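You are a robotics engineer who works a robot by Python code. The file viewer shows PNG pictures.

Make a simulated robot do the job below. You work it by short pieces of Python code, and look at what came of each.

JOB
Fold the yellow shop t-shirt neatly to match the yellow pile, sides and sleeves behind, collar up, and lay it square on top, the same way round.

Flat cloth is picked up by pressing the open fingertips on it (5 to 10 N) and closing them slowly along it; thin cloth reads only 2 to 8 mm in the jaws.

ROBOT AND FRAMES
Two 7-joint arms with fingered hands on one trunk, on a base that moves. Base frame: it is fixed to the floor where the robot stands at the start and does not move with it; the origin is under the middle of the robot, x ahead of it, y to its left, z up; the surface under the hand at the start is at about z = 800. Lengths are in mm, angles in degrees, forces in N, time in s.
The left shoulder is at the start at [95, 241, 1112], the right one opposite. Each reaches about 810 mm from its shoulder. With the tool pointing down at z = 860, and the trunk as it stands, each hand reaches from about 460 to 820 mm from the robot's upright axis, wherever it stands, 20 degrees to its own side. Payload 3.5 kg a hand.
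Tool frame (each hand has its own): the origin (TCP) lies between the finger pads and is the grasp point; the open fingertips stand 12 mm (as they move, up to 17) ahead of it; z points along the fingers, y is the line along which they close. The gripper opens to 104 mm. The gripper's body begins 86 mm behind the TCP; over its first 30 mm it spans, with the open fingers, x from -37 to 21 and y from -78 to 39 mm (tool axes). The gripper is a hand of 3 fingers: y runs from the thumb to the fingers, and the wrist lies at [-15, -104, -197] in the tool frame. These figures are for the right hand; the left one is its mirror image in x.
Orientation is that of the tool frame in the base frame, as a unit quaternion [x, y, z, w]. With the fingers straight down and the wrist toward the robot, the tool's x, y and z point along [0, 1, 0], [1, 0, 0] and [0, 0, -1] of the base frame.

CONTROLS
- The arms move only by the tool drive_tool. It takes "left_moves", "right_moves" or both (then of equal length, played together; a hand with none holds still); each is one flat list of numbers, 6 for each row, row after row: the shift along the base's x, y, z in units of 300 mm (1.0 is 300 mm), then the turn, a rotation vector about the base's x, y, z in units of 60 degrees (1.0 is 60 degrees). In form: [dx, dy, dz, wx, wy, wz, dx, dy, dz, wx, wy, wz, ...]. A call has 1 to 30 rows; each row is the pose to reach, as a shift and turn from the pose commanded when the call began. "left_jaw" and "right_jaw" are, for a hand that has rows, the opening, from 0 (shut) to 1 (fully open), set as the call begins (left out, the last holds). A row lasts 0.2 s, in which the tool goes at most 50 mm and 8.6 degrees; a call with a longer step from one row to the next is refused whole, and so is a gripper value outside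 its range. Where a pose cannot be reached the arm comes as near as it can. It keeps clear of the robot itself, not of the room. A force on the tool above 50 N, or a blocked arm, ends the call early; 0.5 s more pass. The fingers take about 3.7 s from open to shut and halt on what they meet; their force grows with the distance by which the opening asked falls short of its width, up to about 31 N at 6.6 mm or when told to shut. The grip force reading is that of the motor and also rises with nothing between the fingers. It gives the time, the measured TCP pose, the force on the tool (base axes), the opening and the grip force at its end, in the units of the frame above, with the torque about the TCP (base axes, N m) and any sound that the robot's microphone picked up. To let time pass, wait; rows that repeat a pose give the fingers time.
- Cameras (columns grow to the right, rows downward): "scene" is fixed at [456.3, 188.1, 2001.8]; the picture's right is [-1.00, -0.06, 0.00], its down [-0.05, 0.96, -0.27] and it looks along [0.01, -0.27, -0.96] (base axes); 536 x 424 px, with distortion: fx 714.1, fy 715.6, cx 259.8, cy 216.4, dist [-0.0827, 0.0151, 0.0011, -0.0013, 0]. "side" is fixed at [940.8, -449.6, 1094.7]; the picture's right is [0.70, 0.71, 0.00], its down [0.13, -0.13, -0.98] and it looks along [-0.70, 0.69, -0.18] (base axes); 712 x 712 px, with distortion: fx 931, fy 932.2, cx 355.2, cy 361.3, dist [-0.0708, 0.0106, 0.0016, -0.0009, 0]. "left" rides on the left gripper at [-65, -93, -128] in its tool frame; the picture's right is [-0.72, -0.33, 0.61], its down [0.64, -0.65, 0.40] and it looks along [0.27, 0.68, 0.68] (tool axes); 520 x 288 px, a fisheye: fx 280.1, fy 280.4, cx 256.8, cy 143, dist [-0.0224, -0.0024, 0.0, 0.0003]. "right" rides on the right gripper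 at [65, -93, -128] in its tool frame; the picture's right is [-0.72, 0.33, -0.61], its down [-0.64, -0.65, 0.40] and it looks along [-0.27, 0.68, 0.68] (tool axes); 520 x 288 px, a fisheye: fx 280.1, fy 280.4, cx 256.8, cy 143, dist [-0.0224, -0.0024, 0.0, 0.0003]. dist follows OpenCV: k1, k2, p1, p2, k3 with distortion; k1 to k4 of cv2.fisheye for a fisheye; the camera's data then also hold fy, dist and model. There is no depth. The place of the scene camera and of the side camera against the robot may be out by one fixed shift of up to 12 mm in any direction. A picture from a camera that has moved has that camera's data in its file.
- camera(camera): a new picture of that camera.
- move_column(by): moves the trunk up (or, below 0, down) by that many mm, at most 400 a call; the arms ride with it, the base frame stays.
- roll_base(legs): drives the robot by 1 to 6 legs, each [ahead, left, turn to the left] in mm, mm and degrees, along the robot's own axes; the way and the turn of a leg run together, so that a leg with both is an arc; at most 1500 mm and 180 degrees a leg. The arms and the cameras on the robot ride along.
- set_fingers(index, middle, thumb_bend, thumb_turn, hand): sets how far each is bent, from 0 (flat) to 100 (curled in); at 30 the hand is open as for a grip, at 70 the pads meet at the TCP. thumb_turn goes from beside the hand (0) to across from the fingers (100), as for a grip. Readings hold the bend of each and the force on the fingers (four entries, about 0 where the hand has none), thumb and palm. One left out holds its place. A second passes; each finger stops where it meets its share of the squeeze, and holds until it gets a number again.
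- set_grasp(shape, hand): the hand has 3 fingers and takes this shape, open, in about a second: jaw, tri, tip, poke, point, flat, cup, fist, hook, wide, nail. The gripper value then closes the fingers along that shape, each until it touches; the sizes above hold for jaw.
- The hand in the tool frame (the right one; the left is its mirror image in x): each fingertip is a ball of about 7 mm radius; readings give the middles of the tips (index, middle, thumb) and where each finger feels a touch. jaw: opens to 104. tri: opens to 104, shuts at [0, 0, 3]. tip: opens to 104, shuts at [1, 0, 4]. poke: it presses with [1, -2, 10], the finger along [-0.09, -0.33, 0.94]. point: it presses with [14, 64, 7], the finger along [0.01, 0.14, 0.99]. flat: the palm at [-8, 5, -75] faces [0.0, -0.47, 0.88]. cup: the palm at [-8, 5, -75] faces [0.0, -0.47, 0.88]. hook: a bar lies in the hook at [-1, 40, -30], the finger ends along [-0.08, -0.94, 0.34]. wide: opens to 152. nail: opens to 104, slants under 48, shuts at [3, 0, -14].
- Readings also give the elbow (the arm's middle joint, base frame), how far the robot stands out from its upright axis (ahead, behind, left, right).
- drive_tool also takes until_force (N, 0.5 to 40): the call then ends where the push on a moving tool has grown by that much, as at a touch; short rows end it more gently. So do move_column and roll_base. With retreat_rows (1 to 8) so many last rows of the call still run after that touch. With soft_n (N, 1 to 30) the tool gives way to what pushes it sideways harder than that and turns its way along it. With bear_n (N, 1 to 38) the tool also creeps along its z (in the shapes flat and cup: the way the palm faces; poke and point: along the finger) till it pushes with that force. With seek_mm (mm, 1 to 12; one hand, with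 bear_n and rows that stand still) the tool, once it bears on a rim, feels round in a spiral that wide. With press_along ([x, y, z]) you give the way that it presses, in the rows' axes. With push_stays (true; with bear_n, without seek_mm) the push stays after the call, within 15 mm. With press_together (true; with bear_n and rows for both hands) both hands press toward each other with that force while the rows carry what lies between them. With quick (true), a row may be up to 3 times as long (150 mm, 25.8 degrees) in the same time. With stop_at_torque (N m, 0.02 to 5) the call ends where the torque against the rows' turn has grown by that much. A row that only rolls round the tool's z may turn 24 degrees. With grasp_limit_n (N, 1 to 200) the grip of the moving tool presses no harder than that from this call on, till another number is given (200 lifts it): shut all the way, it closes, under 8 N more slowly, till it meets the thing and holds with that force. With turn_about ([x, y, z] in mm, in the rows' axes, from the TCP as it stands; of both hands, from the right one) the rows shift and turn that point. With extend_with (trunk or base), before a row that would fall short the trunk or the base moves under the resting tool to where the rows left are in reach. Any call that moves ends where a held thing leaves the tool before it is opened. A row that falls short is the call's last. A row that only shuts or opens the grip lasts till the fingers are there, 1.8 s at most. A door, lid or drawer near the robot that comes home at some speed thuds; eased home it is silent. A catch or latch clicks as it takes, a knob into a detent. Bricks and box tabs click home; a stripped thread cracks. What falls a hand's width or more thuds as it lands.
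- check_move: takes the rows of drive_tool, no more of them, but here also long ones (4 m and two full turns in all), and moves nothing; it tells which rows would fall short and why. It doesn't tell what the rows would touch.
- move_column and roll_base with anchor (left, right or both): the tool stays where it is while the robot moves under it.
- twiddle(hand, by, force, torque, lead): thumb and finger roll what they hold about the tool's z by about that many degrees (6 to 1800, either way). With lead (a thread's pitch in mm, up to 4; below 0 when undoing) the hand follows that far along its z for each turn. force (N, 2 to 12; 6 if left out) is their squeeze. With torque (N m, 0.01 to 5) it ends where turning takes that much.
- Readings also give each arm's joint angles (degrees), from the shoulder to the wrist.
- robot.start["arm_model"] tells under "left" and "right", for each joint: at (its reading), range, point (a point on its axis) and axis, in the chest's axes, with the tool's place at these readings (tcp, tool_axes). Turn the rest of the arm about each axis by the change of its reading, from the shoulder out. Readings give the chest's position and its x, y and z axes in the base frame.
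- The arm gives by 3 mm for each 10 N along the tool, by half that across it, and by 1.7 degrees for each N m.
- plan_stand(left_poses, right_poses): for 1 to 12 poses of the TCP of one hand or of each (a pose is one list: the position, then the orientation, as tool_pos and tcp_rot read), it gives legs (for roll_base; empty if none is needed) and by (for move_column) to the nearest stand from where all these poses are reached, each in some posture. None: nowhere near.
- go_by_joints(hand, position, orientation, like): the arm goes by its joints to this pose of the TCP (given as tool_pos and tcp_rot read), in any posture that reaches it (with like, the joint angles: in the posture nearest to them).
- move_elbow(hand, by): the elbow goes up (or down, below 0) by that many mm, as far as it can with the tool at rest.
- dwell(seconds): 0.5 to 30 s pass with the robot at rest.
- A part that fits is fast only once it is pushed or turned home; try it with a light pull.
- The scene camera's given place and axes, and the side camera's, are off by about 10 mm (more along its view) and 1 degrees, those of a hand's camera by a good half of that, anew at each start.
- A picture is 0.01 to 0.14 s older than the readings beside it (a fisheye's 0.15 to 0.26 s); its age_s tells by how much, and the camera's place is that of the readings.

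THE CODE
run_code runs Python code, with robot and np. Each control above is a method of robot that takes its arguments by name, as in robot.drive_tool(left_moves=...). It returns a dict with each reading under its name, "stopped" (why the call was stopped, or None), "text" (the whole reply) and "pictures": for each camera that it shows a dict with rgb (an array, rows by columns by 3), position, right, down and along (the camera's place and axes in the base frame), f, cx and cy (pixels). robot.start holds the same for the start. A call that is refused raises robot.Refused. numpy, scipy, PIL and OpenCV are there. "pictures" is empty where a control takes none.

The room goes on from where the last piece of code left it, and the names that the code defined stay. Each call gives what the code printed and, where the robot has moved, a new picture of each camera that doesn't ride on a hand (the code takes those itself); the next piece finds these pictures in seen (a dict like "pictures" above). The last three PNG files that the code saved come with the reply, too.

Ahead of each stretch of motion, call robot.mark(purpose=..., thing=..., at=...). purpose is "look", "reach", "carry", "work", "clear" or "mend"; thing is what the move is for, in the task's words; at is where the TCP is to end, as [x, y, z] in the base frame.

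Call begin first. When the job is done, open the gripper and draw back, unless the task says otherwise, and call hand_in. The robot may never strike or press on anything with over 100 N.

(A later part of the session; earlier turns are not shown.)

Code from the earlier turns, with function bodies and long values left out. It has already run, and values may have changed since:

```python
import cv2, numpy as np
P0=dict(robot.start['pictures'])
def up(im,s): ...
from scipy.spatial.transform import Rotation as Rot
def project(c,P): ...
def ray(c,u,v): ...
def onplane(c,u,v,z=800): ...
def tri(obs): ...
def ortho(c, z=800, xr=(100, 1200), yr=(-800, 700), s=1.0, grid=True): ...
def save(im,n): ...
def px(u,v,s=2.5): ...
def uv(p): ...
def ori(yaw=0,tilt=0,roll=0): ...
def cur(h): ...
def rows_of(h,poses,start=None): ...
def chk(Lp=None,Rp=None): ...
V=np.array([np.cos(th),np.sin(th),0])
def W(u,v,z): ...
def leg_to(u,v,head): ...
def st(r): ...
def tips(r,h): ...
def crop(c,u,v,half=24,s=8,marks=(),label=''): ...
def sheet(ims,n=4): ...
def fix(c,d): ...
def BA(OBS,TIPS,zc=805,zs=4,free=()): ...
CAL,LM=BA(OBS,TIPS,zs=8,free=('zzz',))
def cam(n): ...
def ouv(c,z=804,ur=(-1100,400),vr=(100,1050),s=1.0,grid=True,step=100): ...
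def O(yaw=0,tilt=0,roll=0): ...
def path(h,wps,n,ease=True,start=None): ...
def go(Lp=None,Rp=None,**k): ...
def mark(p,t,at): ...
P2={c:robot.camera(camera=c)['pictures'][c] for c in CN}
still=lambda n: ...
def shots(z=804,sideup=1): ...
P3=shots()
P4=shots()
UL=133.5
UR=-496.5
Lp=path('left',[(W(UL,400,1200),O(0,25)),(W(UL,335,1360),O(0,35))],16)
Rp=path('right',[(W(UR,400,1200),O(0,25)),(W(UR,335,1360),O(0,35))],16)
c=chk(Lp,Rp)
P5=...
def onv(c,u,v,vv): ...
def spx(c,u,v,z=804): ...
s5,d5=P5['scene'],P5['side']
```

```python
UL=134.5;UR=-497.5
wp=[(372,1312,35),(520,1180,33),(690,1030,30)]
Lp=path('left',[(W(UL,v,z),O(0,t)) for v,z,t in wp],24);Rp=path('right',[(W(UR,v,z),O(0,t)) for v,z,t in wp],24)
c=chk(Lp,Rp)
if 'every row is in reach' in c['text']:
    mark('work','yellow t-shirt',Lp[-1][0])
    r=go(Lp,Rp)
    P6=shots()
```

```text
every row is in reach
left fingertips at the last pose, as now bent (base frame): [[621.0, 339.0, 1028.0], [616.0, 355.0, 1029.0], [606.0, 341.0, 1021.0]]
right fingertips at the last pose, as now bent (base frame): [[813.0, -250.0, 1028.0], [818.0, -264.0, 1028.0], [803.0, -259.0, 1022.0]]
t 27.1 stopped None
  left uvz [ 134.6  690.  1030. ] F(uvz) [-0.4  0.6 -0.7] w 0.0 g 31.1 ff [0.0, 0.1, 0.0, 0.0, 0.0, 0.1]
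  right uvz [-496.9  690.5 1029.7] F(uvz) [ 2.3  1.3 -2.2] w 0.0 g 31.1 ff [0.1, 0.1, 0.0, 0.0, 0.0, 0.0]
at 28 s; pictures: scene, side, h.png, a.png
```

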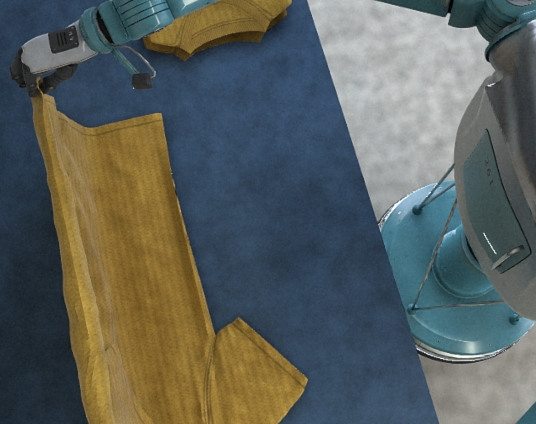

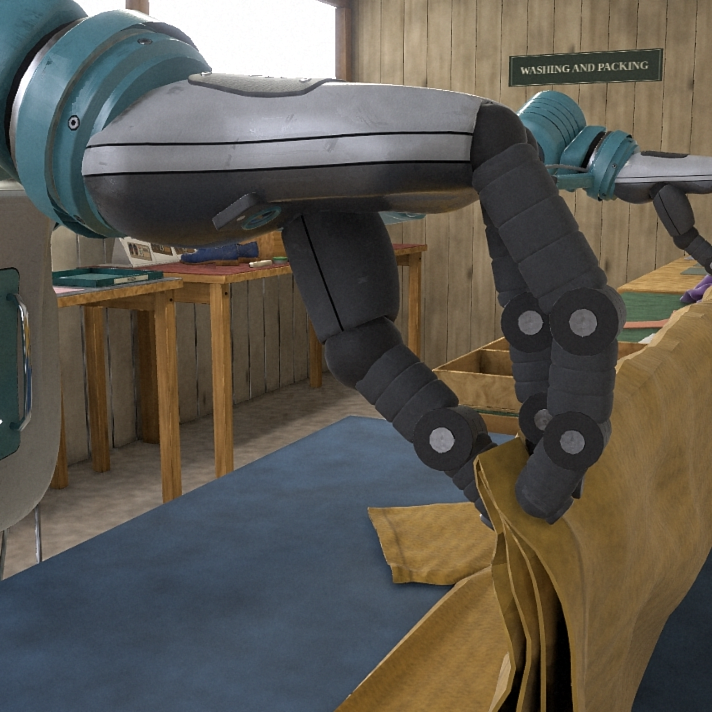

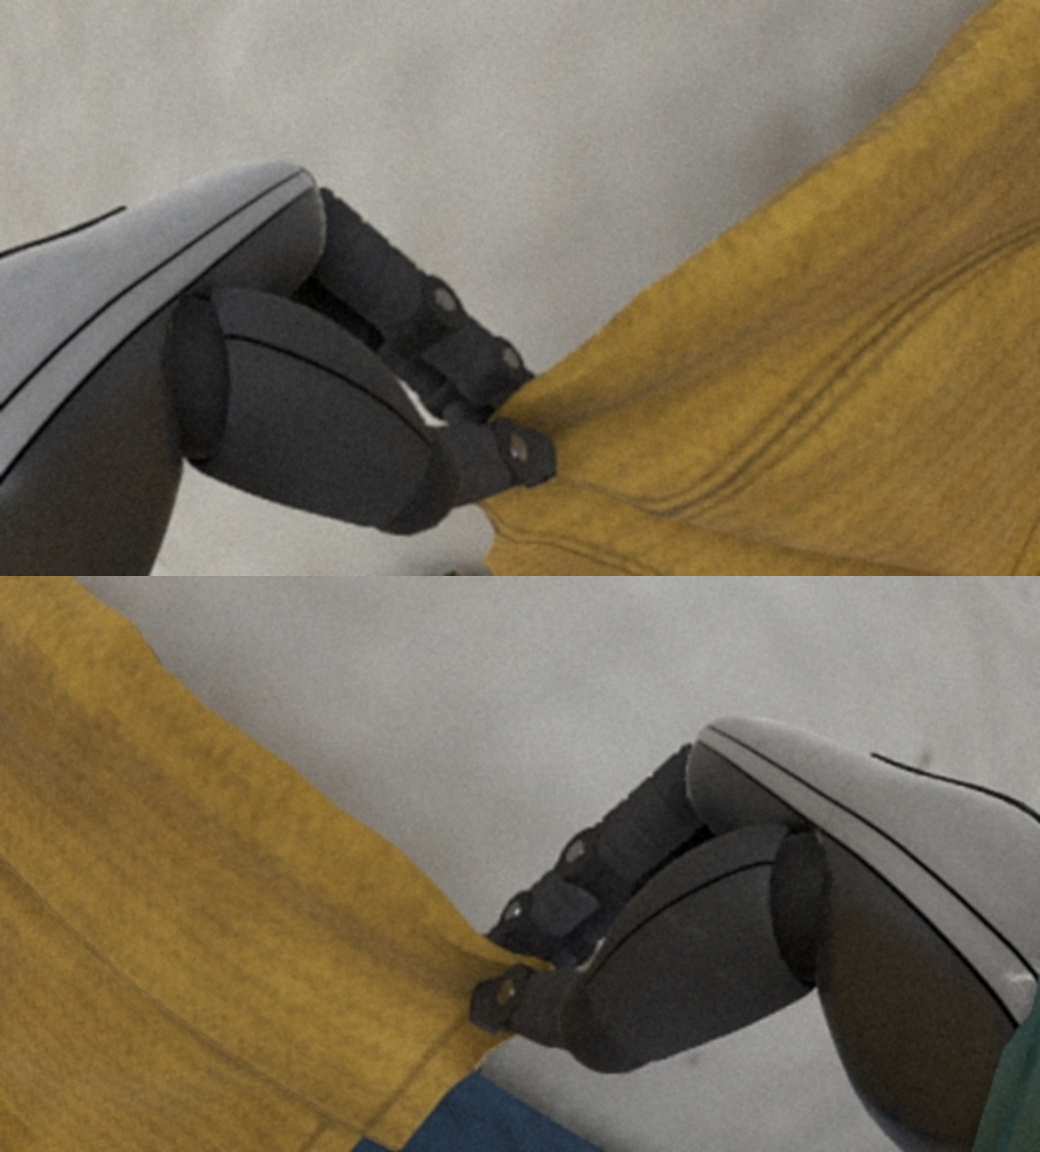

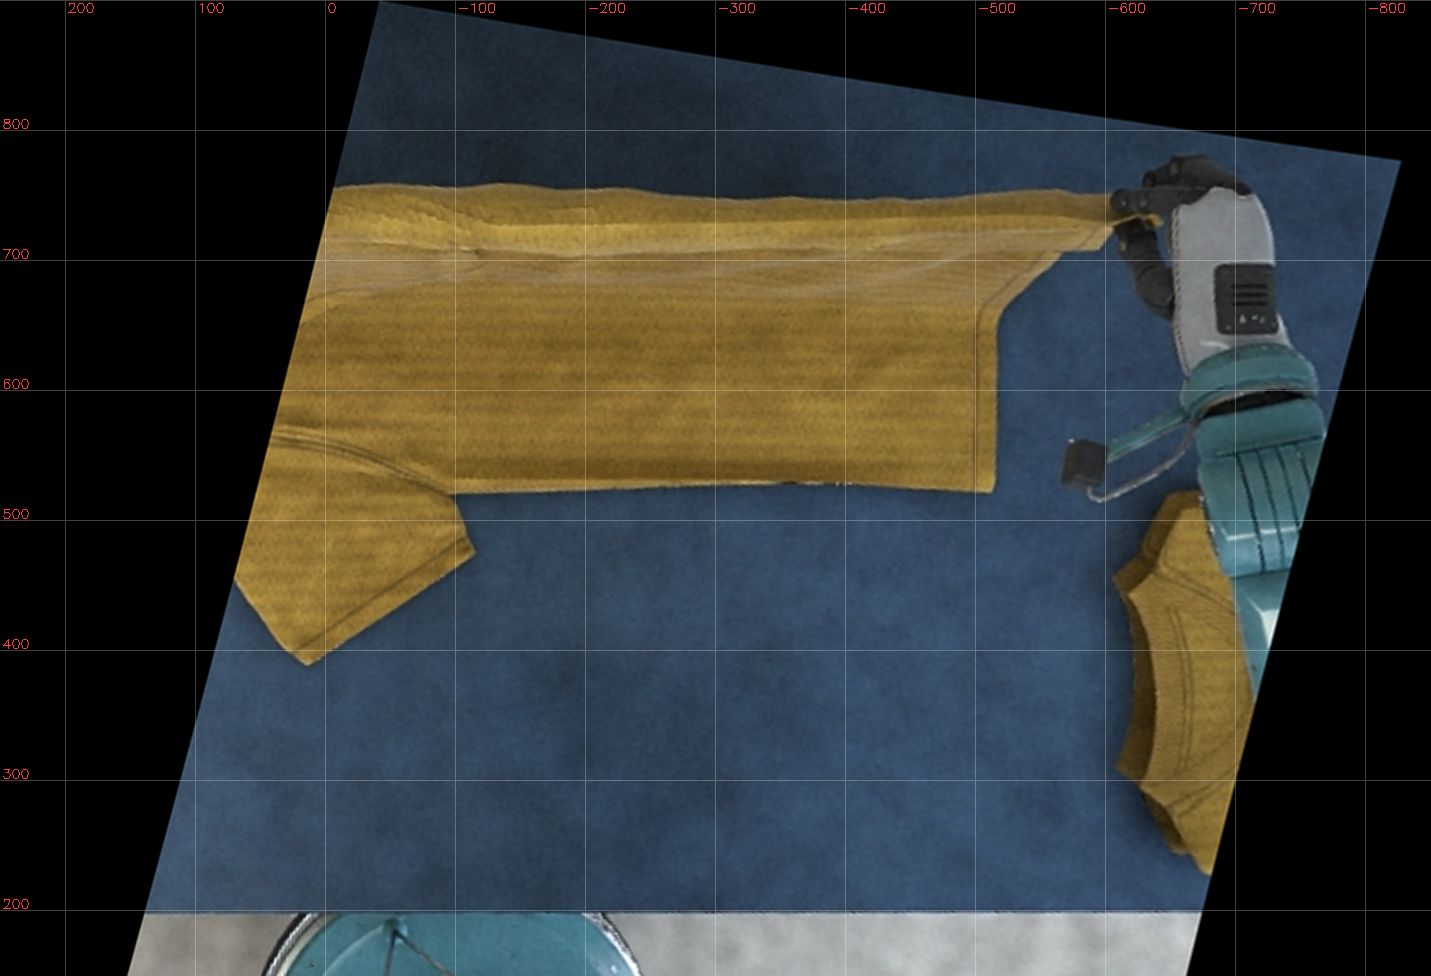

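```python
wp=[(600,975,30),(435,865,32)]
Lp=path('left',[(W(UL,v,z),O(0,t)) for v,z,t in wp],18);Rp=path('right',[(W(UR,v,z),O(0,t)) for v,z,t in wp],18)
c=chk(Lp,Rp)
if 'every row is in reach' in c['text']:
    mark('work','yellow t-shirt',W(UL,370,820))
    r=go(Lp,Rp)
    P7=shots(812)
```

```text
every row is in reach
left fingertips at the last pose, as now bent (base frame): [[379.0, 259.0, 863.0], [373.0, 275.0, 864.0], [364.0, 261.0, 856.0]]
right fingertips at the last pose, as now bent (base frame): [[570.0, -330.0, 863.0], [575.0, -344.0, 864.0], [561.0, -339.0, 857.0]]
t 32.7 stopped None
  left uvz [134.7 435.6 865.4] F(uvz) [-0.6  1.4 -1.2] w 0.0 g 31.2 ff [0.0, 0.0, 0.1, 0.0, 0.0, 0.0]
  right uvz [-497.5  434.1  865.2] F(uvz) [ 2.5  2.3 -2.2] w 0.0 g 30.6 ff [0.1, 0.0, 0.0, 0.0, 0.0, 0.0]
at 33 s; pictures: scene, side, h.png, a.png
```

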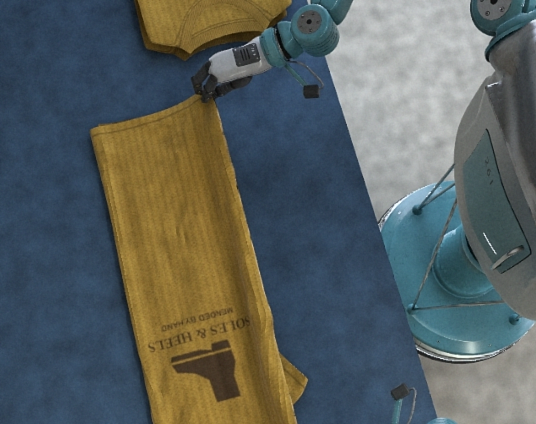

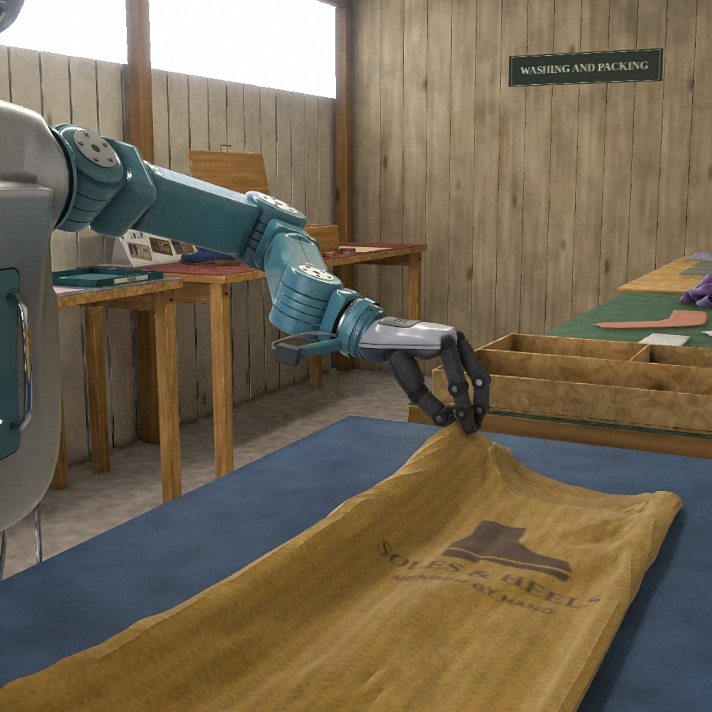

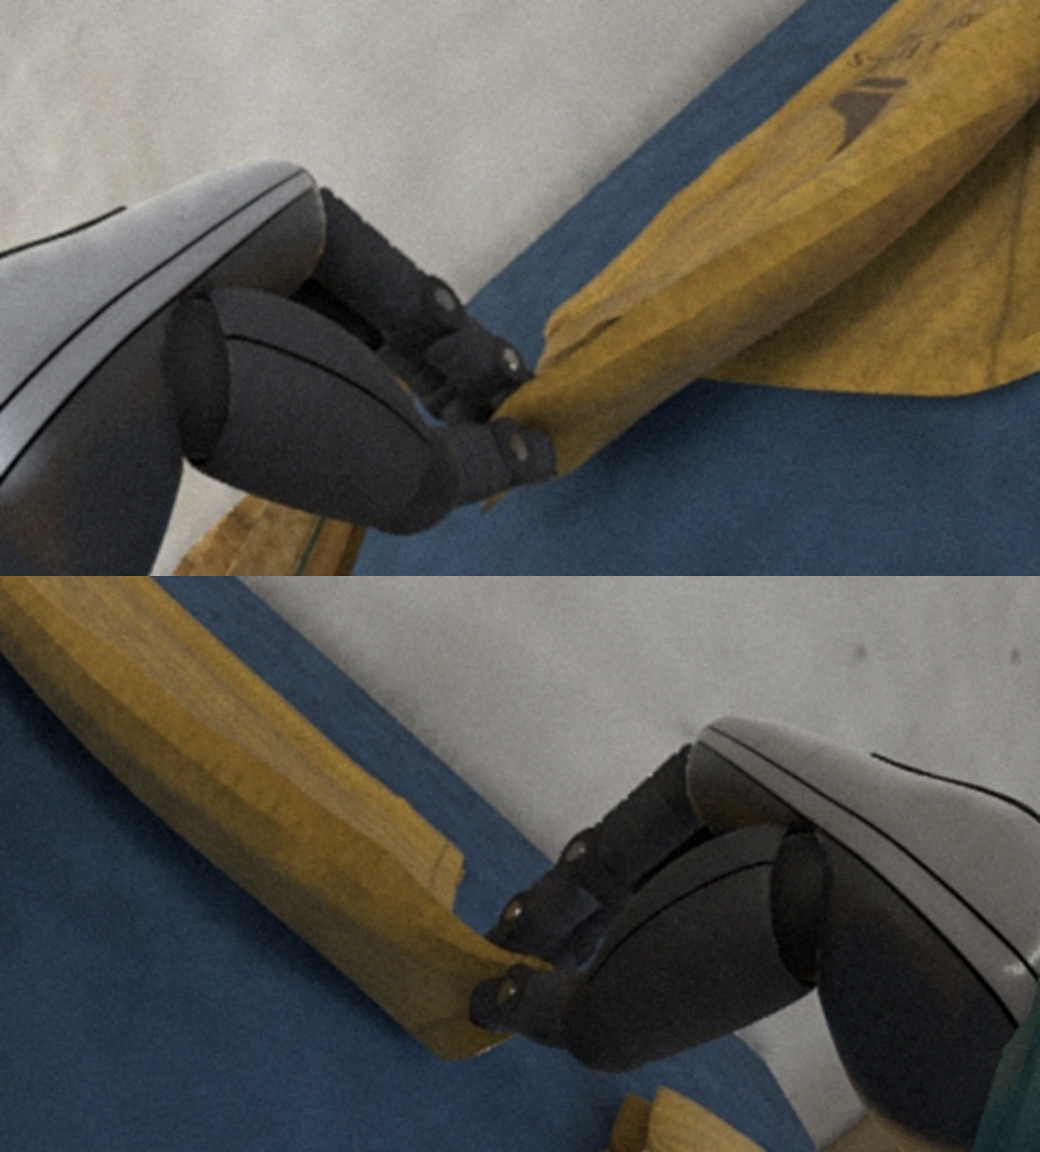

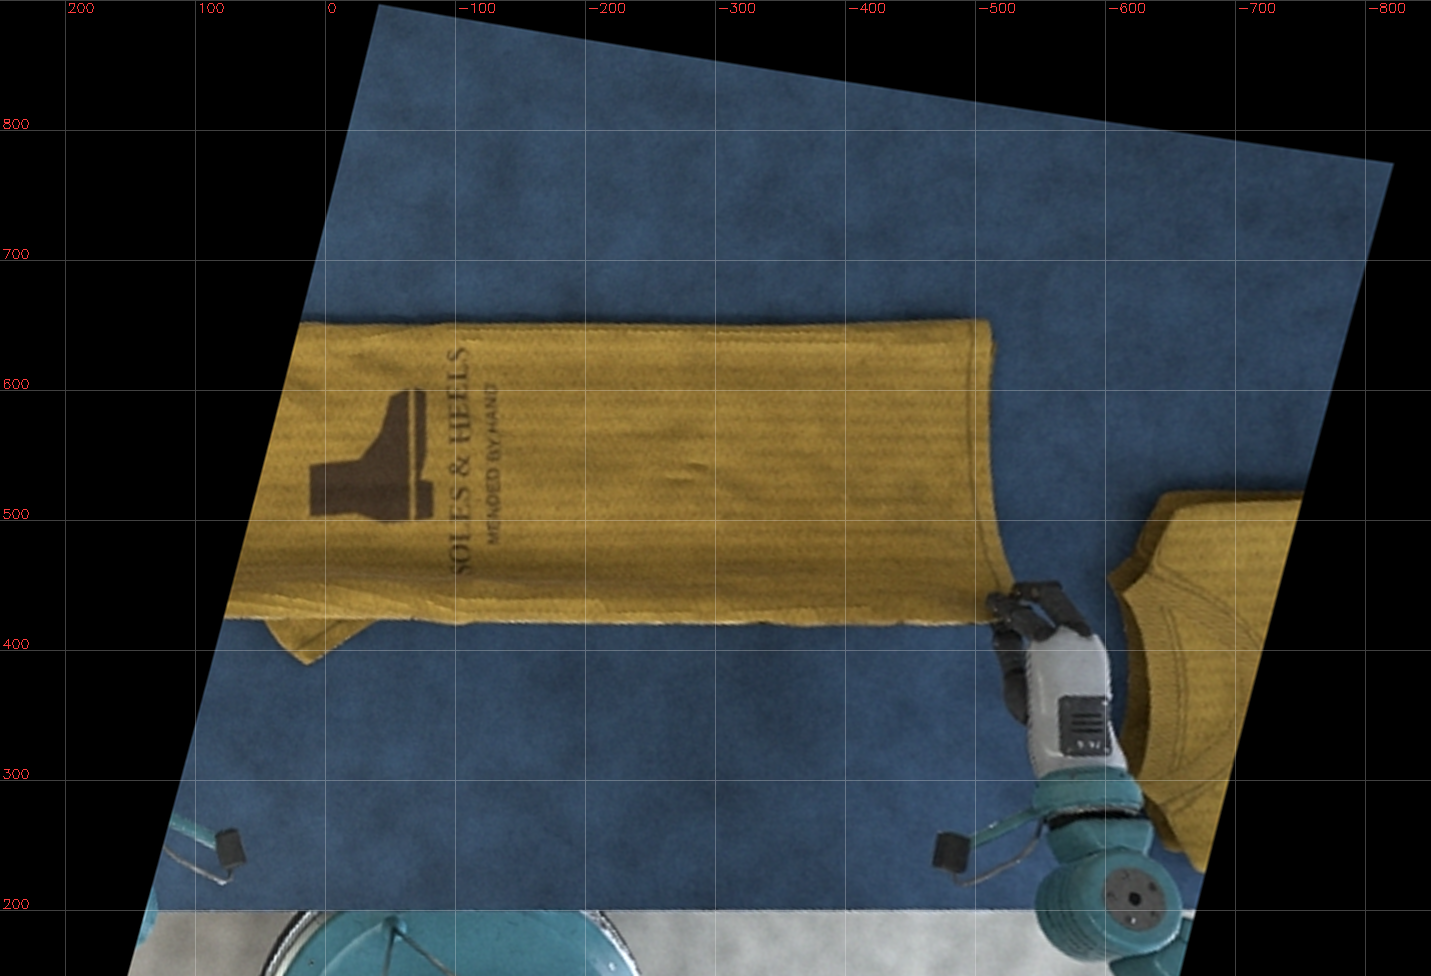

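```python
wp=[(385,835,34),(364,823,35)]
Lp=path('left',[(W(UL,v,z),O(0,t)) for v,z,t in wp],7);Rp=path('right',[(W(UR,v,z),O(0,t)) for v,z,t in wp],7)
c=chk(Lp,Rp)
if 'every row is in reach' in c['text']:
    r=go(Lp,Rp)
    P8=shots(812)
```

```text
every row is in reach
left fingertips at the last pose, as now bent (base frame): [[311.0, 236.0, 821.0], [306.0, 252.0, 822.0], [297.0, 239.0, 813.0]]
right fingertips at the last pose, as now bent (base frame): [[503.0, -352.0, 821.0], [509.0, -366.0, 822.0], [495.0, -361.0, 815.0]]
t 35.0 stopped None
  left uvz [134.4 363.5 822.8] F(uvz) [-0.9  2.  -0.6] w 0.0 g 31.1 ff [0.0, 0.0, 0.1, 0.0, 0.1, 0.0]
  right uvz [-497.7  364.3  823. ] F(uvz) [ 2.5  2.8 -2.2] w 0.0 g 31.5 ff [0.1, 0.1, 0.0, 0.0, 0.0, 0.0]
at 35 s; pictures: scene, side, h.png, a.png
```

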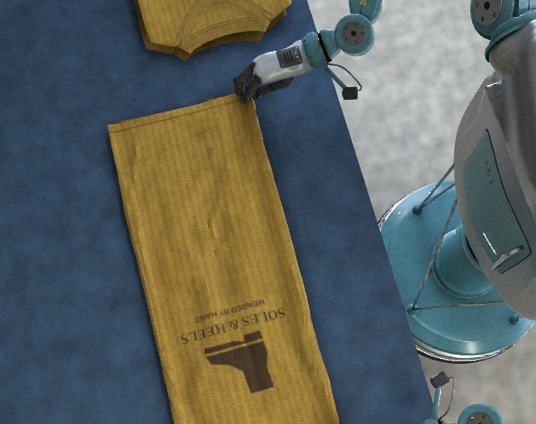

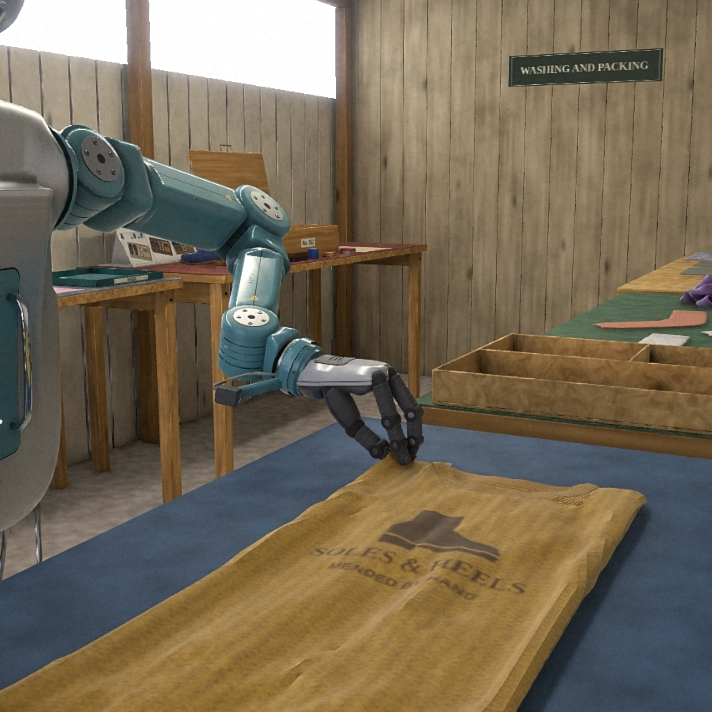

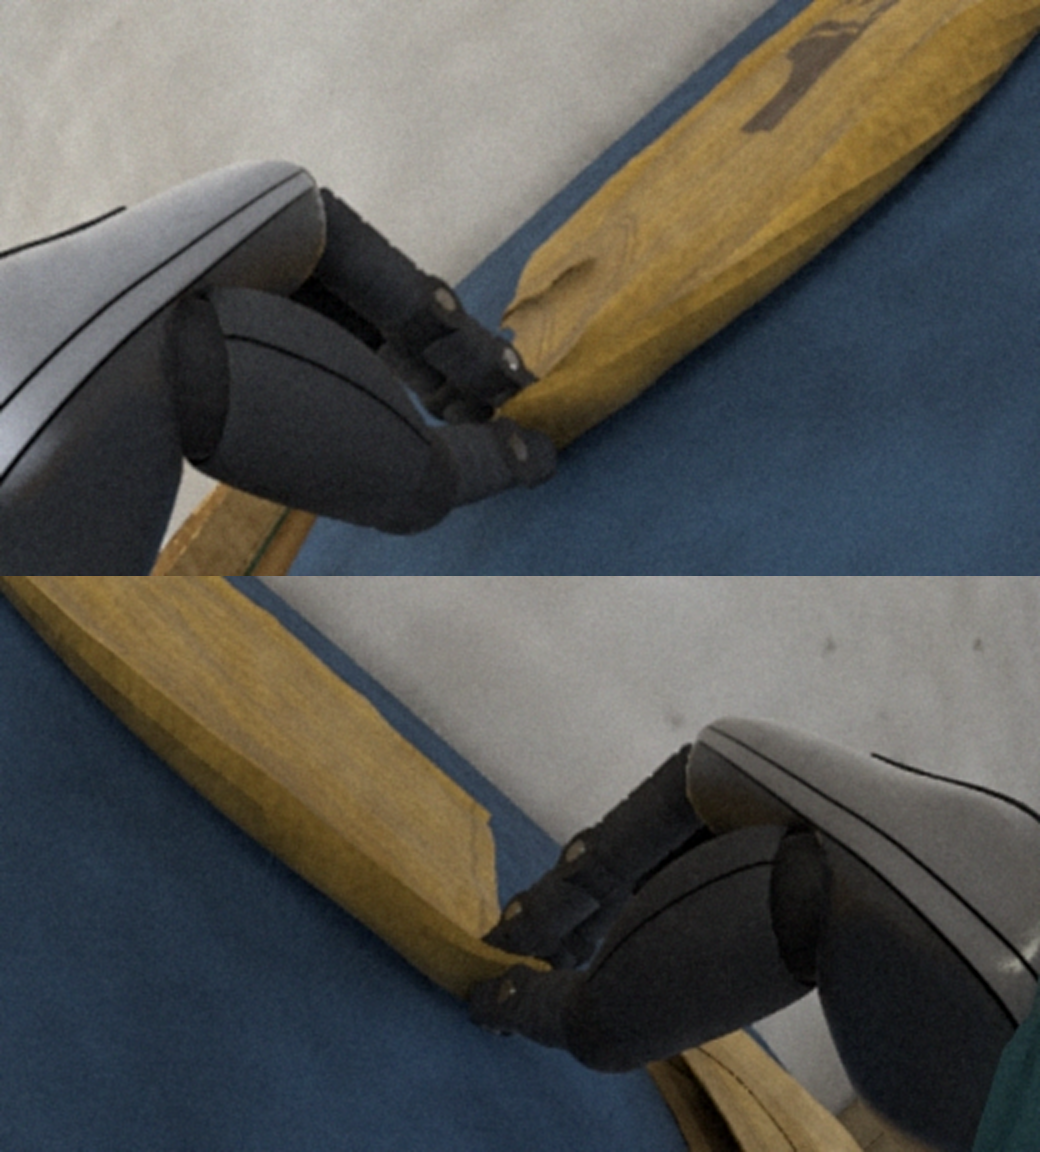

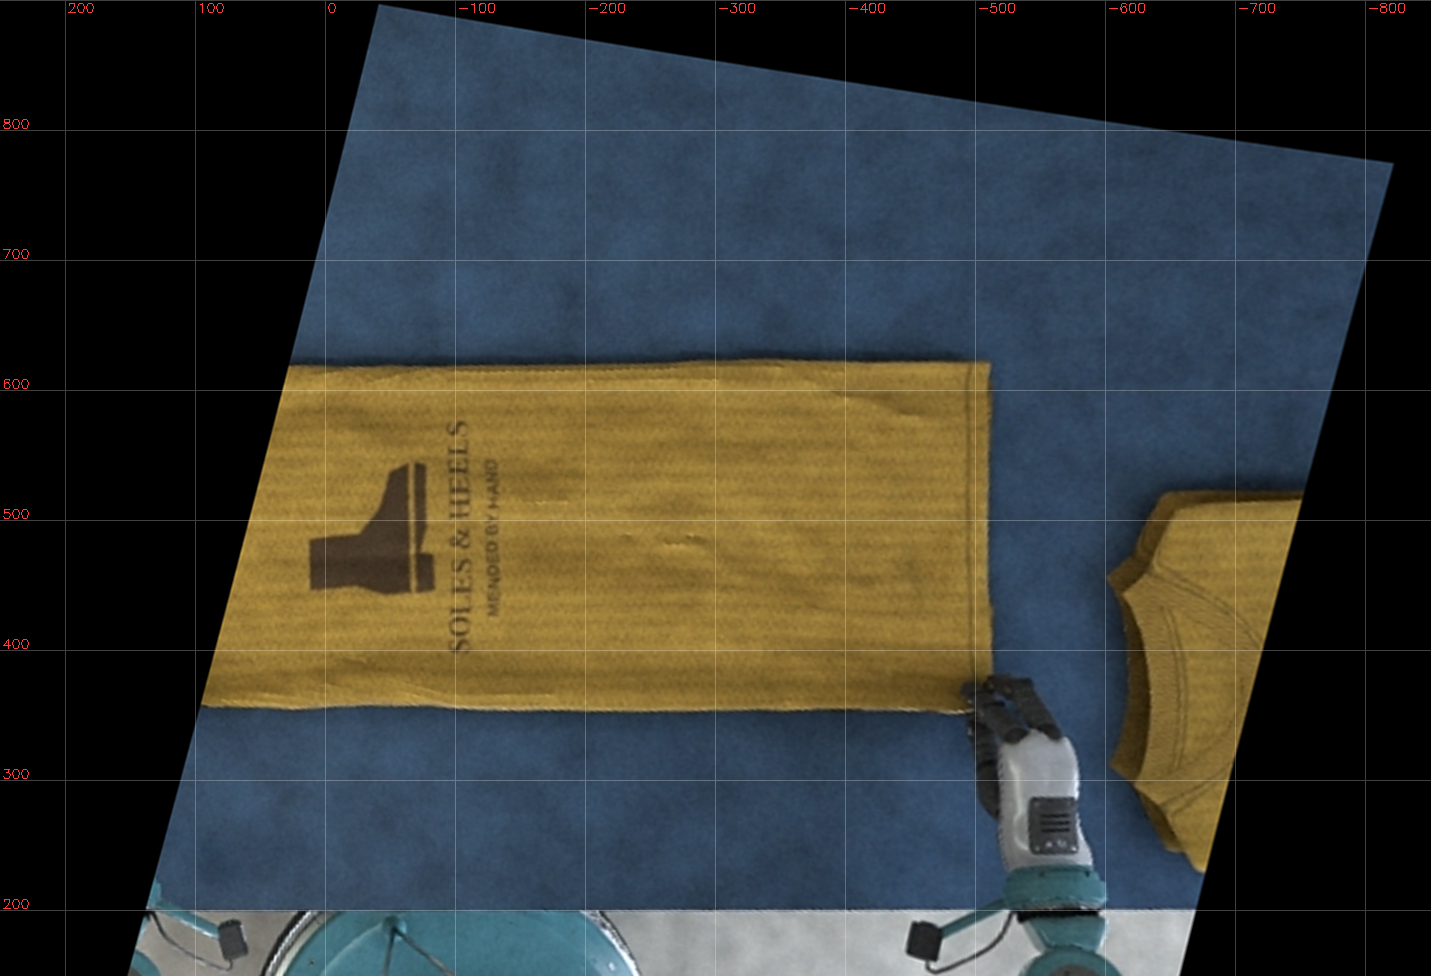

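```python
go(path('left',[(W(UL-1,354.5,825),O(0,35))],2,False),path('right',[(W(UR+1,357.5,825),O(0,35))],2,False))
mark('clear','yellow t-shirt',W(UL,305,900))
pl,ql=cur('left');pr,qr=cur('right')
Lp=[(pl+W(0,0,k),ql) for k in (0,0.5,1.5,3)];Rp=[(pr+W(0,0,k),qr) for k in (0,0.5,1.5,3)]
Lp+=path('left',[(W(UL,330,850),O(0,33)),(W(UL-20,310,920),O(-10,20))],7,start=Lp[-1]);Rp+=path('right',[(W(UR,333,850),O(0,33)),(W(UR+20,315,920),O(10,20))],7,start=Rp[-1])
r=go(Lp,Rp,left_jaw=0.6,right_jaw=0.6)
P9=shots(812);R9=r
```

```text
t 35.8 stopped None
  left uvz [133.7 354.6 825.4] F(uvz) [-0.   1.7 -0.4] w 0.0 g 31.2 ff [0.0, 0.0, 0.1, 0.0, 0.0, 0.1]
  right uvz [-497.   357.8  824.9] F(uvz) [ 2.4  2.8 -2.4] w 0.0 g 30.9 ff [0.0, 0.1, 0.1, 0.1, 0.0, 0.1]
t 39.0 stopped None
  left uvz [135.6 332.9 845.1] F(uvz) [ 0.3  1.6 -0.6] w 63.6 g 0.1 ff [0.0, 0.0, 0.1, 0.1, 0.0, 0.0]
  right uvz [-496.6  330.1  855.8] F(uvz) [ 1.3  1.7 -2.4] w 62.4 g 0.1 ff [0.0, 0.0, 0.0, 0.0, 0.1, 0.1]
at 39 s; pictures: scene, side, h.png, a.png
```

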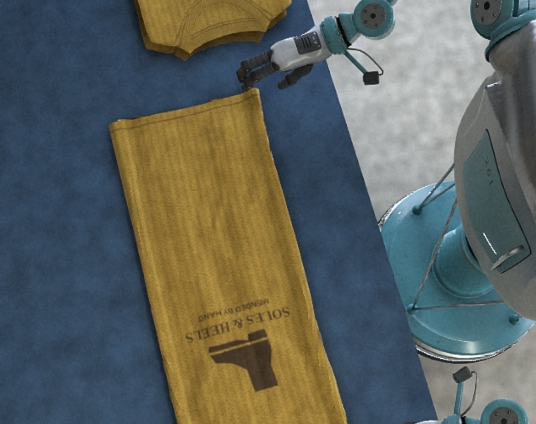

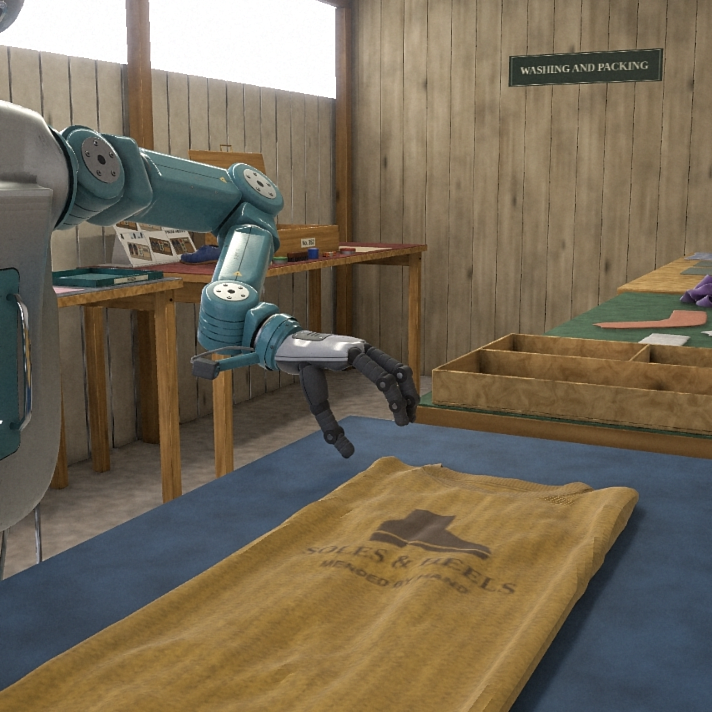

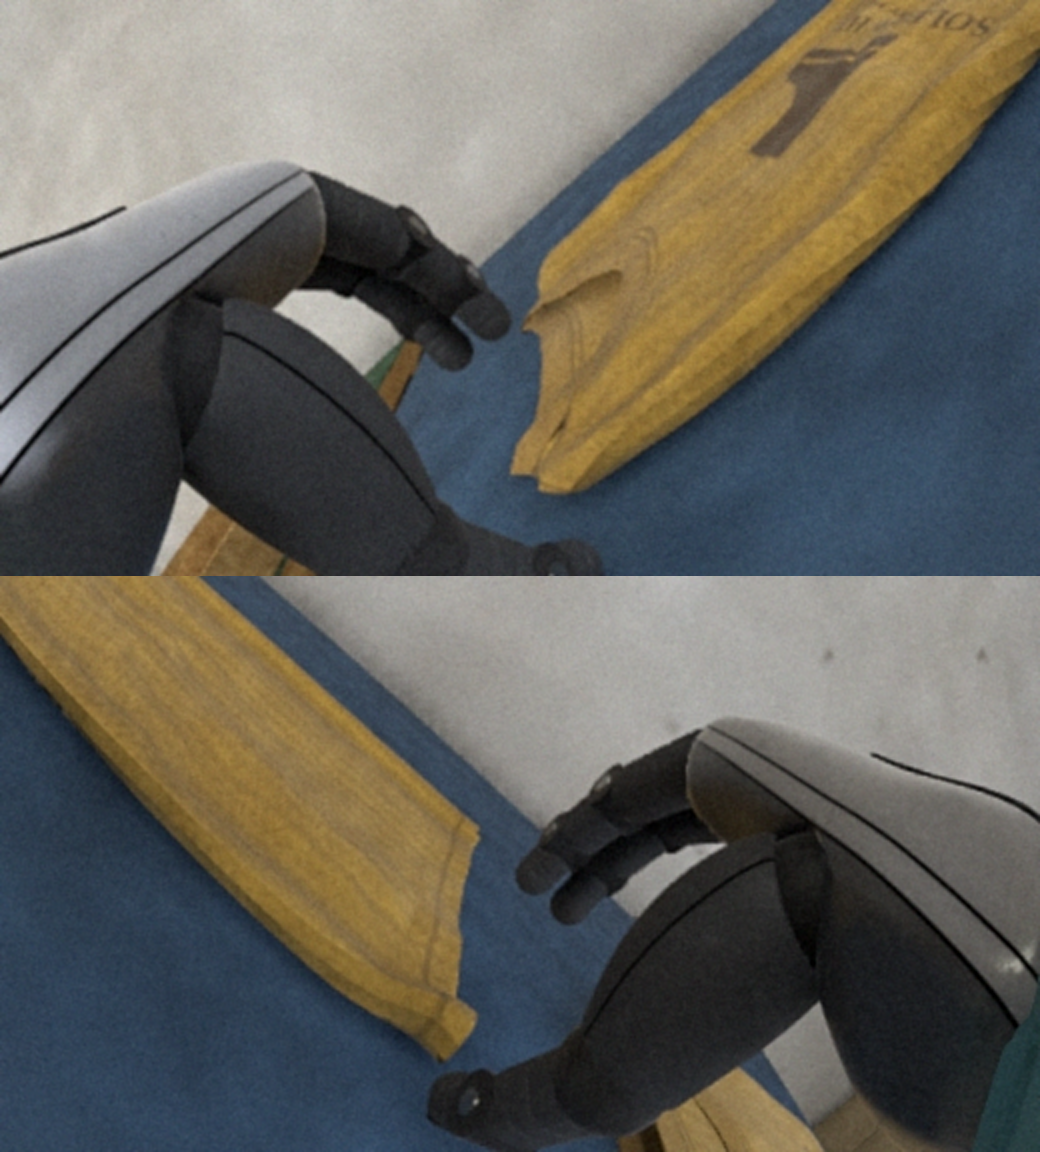

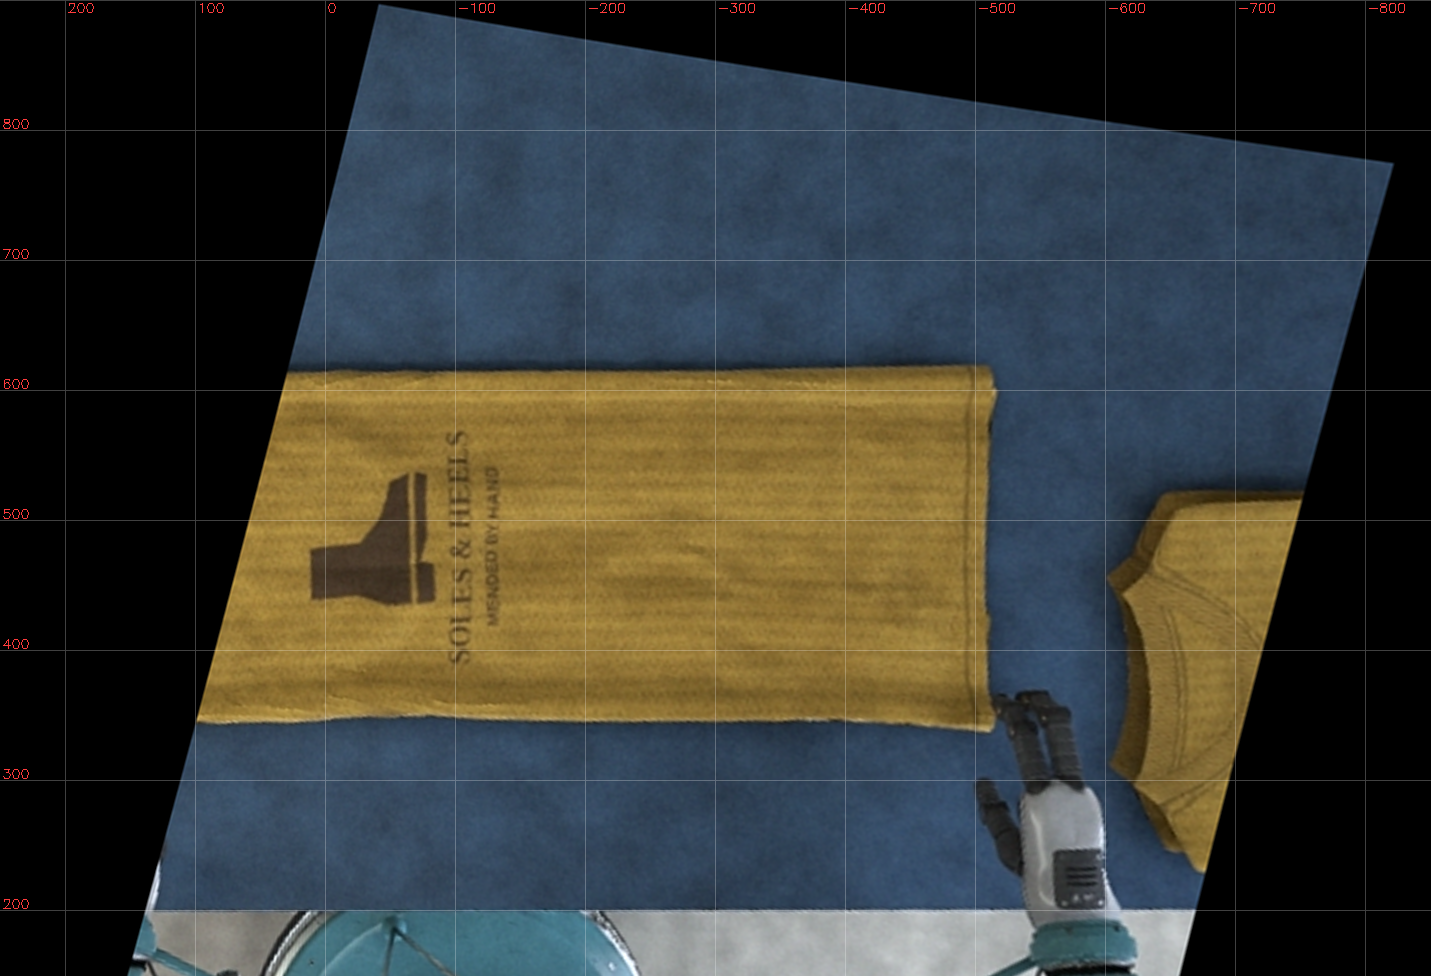

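```python
print(R9['text'])
ims=[]
for nm,P in (('P2',{'right':fix(P2['right'],CAL['right'])}),('P3',P3),('P4',P4),('P7',P7),('P8',P8),('P9',P9)):
    c=P['right'];print(nm,uv(c['position']))
    ims.append(crop(c,365,250,56,4,[],nm))
save(sheet(ims,3),'a.png')
save(up(P6['scene']['rgb'][0:75,125:305],8),'b.png')
```

```text
t: 39.0
left_tool_pos: [273.9, 232.8, 845.1]
left_tcp_rot: [0.563, 0.776, 0.232, 0.167]
left_wrist_force: [1.4, 0.8, -0.6]
left_wrist_torque: [-0.01, 0.09, -0.14]
left_grip_width: 63.6
left_grasp_force: 0.1
left_shape: jaw
left_bend: [46.0, 46.0, 45.0, 99.0]
left_finger forces: [0.0, 0.0, 0.1, 0.1, 0.0, 0.0]
left_fingertips: [[-5.7, 38.0, 4.0], [11.0, 38.5, 4.4], [-0.1, -40.8, 2.6]]
left_joint angles: [35.2, 86.3, -68.4, 143.8, -29.8, -60.3, 104.2]
left_elbow: [-105.0, 354.0, 1074.0]
left hand out of reach, approached as far as the arm can: row 7 (row 7: joint 4 at its end (1 is at the shoulder); short by 17.0 mm and 3.0 degrees)
right_tool_pos: [468.7, -368.7, 855.8]
right_tcp_rot: [0.554, 0.786, 0.224, 0.158]
right_wrist_force: [1.2, 1.8, -2.4]
right_wrist_torque: [0.02, -0.17, -0.17]
right_grip_width: 62.4
right_grasp_force: 0.1
right_shape: jaw
right_bend: [46.0, 46.0, 46.0, 99.0]
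right_finger forces: [0.0, 0.0, 0.0, 0.0, 0.1, 0.1]
right_fingertips: [[5.8, 37.0, 4.0], [-10.9, 39.0, 3.9], [0.1, -39.5, 2.5]]
right_joint angles: [35.0, 93.3, -66.4, 143.8, -28.3, -53.5, 108.1]
right_elbow: [220.0, -679.0, 1109.0]
right hand out of reach, approached as far as the arm can: row 7 (row 7: joint 4 at its end (1 is at the shoulder); short by 7.0 mm and 1.0 degrees)
left joints allow a turn about the tool's z of: [290.0, 0.0]
right joints allow a turn about the tool's z of: [0.0, -280.0]
trunk travel left (down, up): [-210.0, 544.0]
robot x, y, heading: [-54.3, -194.4, 17.9]
stands out: [490.0, 240.0, 600.0, 610.0]
chest position: [18.9, -173.4, 1116.5]
chest axes: [[0.9287, 0.3054, -0.2103], [-0.3123, 0.95, 0.0001], [0.1998, 0.0656, 0.9776]]
P2 [-429.6  336.7  957.4]
P3 [-430.2  332.2  938.9]
P4 [-431.1  315.7 1099.8]
P7 [-433.2  291.5  924.3]
P8 [-435.4  218.3  874.8]
P9 [-436.8  185.7  914.8]
at 39 s; pictures: a.png, b.png
```

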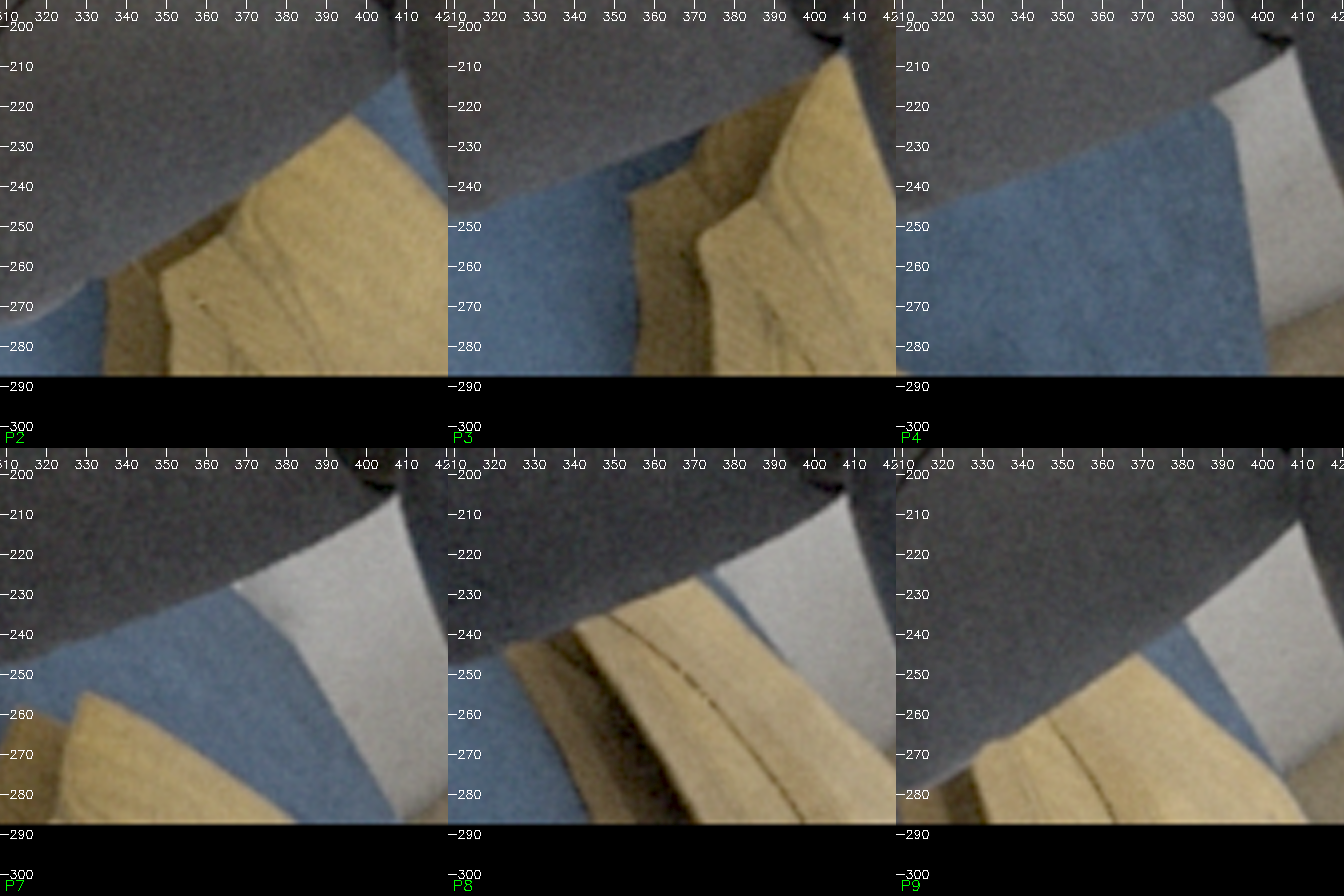

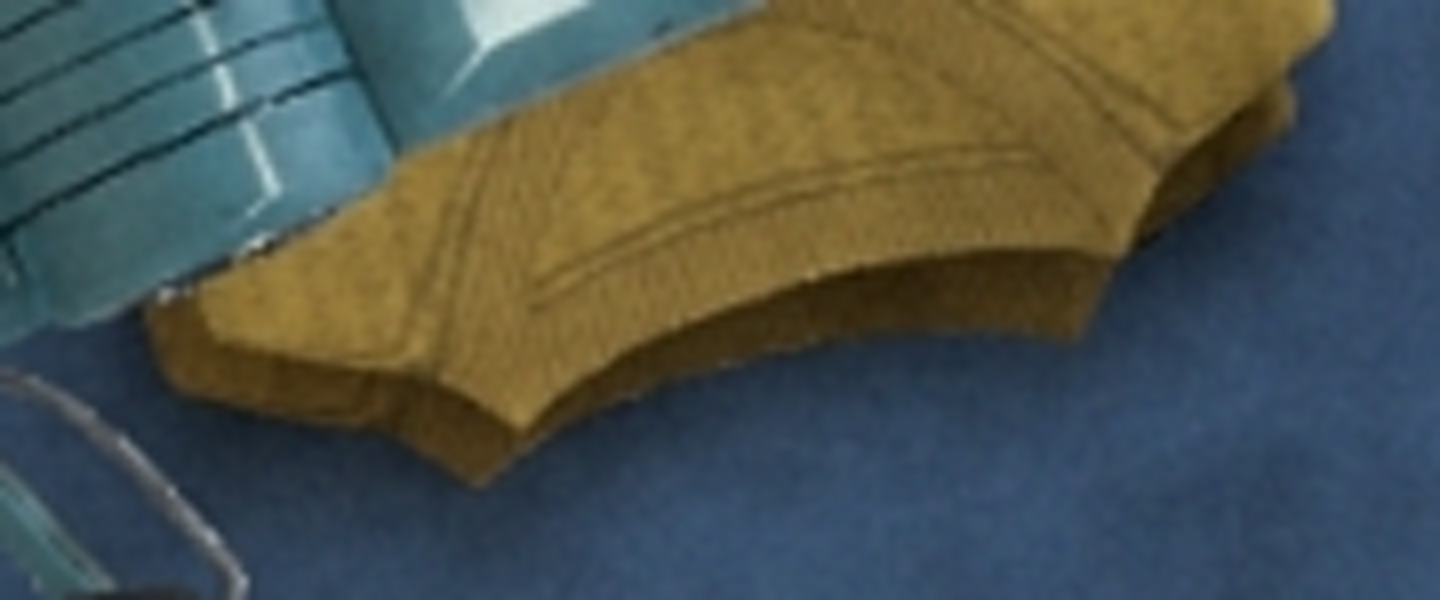

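```python
s6=P6['scene'];r2=fix(P2['right'],CAL['right']);r3=P3['right'];r0=fix(P0['right'],CAL['right'])
def z8(a,b): return (125+(a+.5)/8-.5,(b+.5)/8-.5)
for n,o in {'top tip':[(s6,*z8(525,432)),(r2,348.5,262),(r3,370.5,253)],'low tip':[(s6,*z8(482,490)),(r3,353.5,242)],'top sh':[(s6,*z8(213,340)),(P7['right'],329.5,254)]}.items():
    p,e=tri(o);print(n,uv(p),e)
for z in (820,825,830,835):
    print(z,'tips',uv(onplane(s6,*z8(525,432),z)),uv(onplane(s6,*z8(1128,258),z)),'sh',uv(onplane(s6,*z8(213,340),z)),uv(onplane(s6,*z8(1335,25),z)),'fold corner',uv(onplane(r0,*px(938,678),z)))
AM=robot.start['arm_model']
def fk(h,q):
    m=AM[h];T=np.eye(4);pts=[]
    for a,p,ax,qq in zip(m['at'],m['point'],m['axis'],q):
        Rm=Rot.from_rotvec(np.array(ax)/np.linalg.norm(ax)*np.radians(qq-a)).as_matrix();M=np.eye(4);M[:3,:3]=Rm;M[:3,3]=p-Rm@np.array(p)
        T=T@M;pts.append((T@np.append(p,1))[:3])
    return (T@np.append(m['tcp'],1))[:3],T[:3,:3]@np.array(m['tool_axes']).T,np.array(pts)
r=R9
for h in ('left','right'):
    p,Rm,_=fk(h,r[h+'_joint angles']);A=np.array(r['chest axes']).T
    print(np.round(A@p+r['chest position']),r[h+'_tool_pos'])
print(uv(np.array(r['chest position'])),uv(np.array(r['robot x, y, heading'])))
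```

```text
top tip [-608.   442.3  820.8] [0.7, 1.4, 1.5]
low tip [-604.1  455.3  805.3] [0.4, 0.4]
top sh [-641.8  507.2  835.9] [1.2, 1.2]
820 tips [-607.9  442.9  820. ] [-616.9  295.6  820. ] sh [-649.9  508.2  820. ] [-665.3  231.8  820. ] fold corner [-982.   524.5  820. ]
825 tips [-605.2  443.   825. ] [-614.2  296.3  825. ] sh [-647.   508.1  825. ] [-662.4  232.9  825. ] fold corner [-973.  523.  825.]
830 tips [-602.5  443.2  830. ] [-611.4  297.1  830. ] sh [-644.1  508.   830. ] [-659.4  233.9  830. ] fold corner [-964.   521.6  830. ]
835 tips [-599.8  443.4  835. ] [-608.7  297.9  835. ] sh [-641.2  507.9  835. ] [-656.5  235.   835. ] fold corner [-955.   520.2  835. ]
[274. 233. 845.] [273.9, 232.8, 845.1]
[ 469. -369.  856.] [468.7, -368.7, 855.8]
[-170.6  -36.2 1116.5] [-167.7 -112.3   17.9]
at 39 s; pictures: none, as the robot has not moved
```

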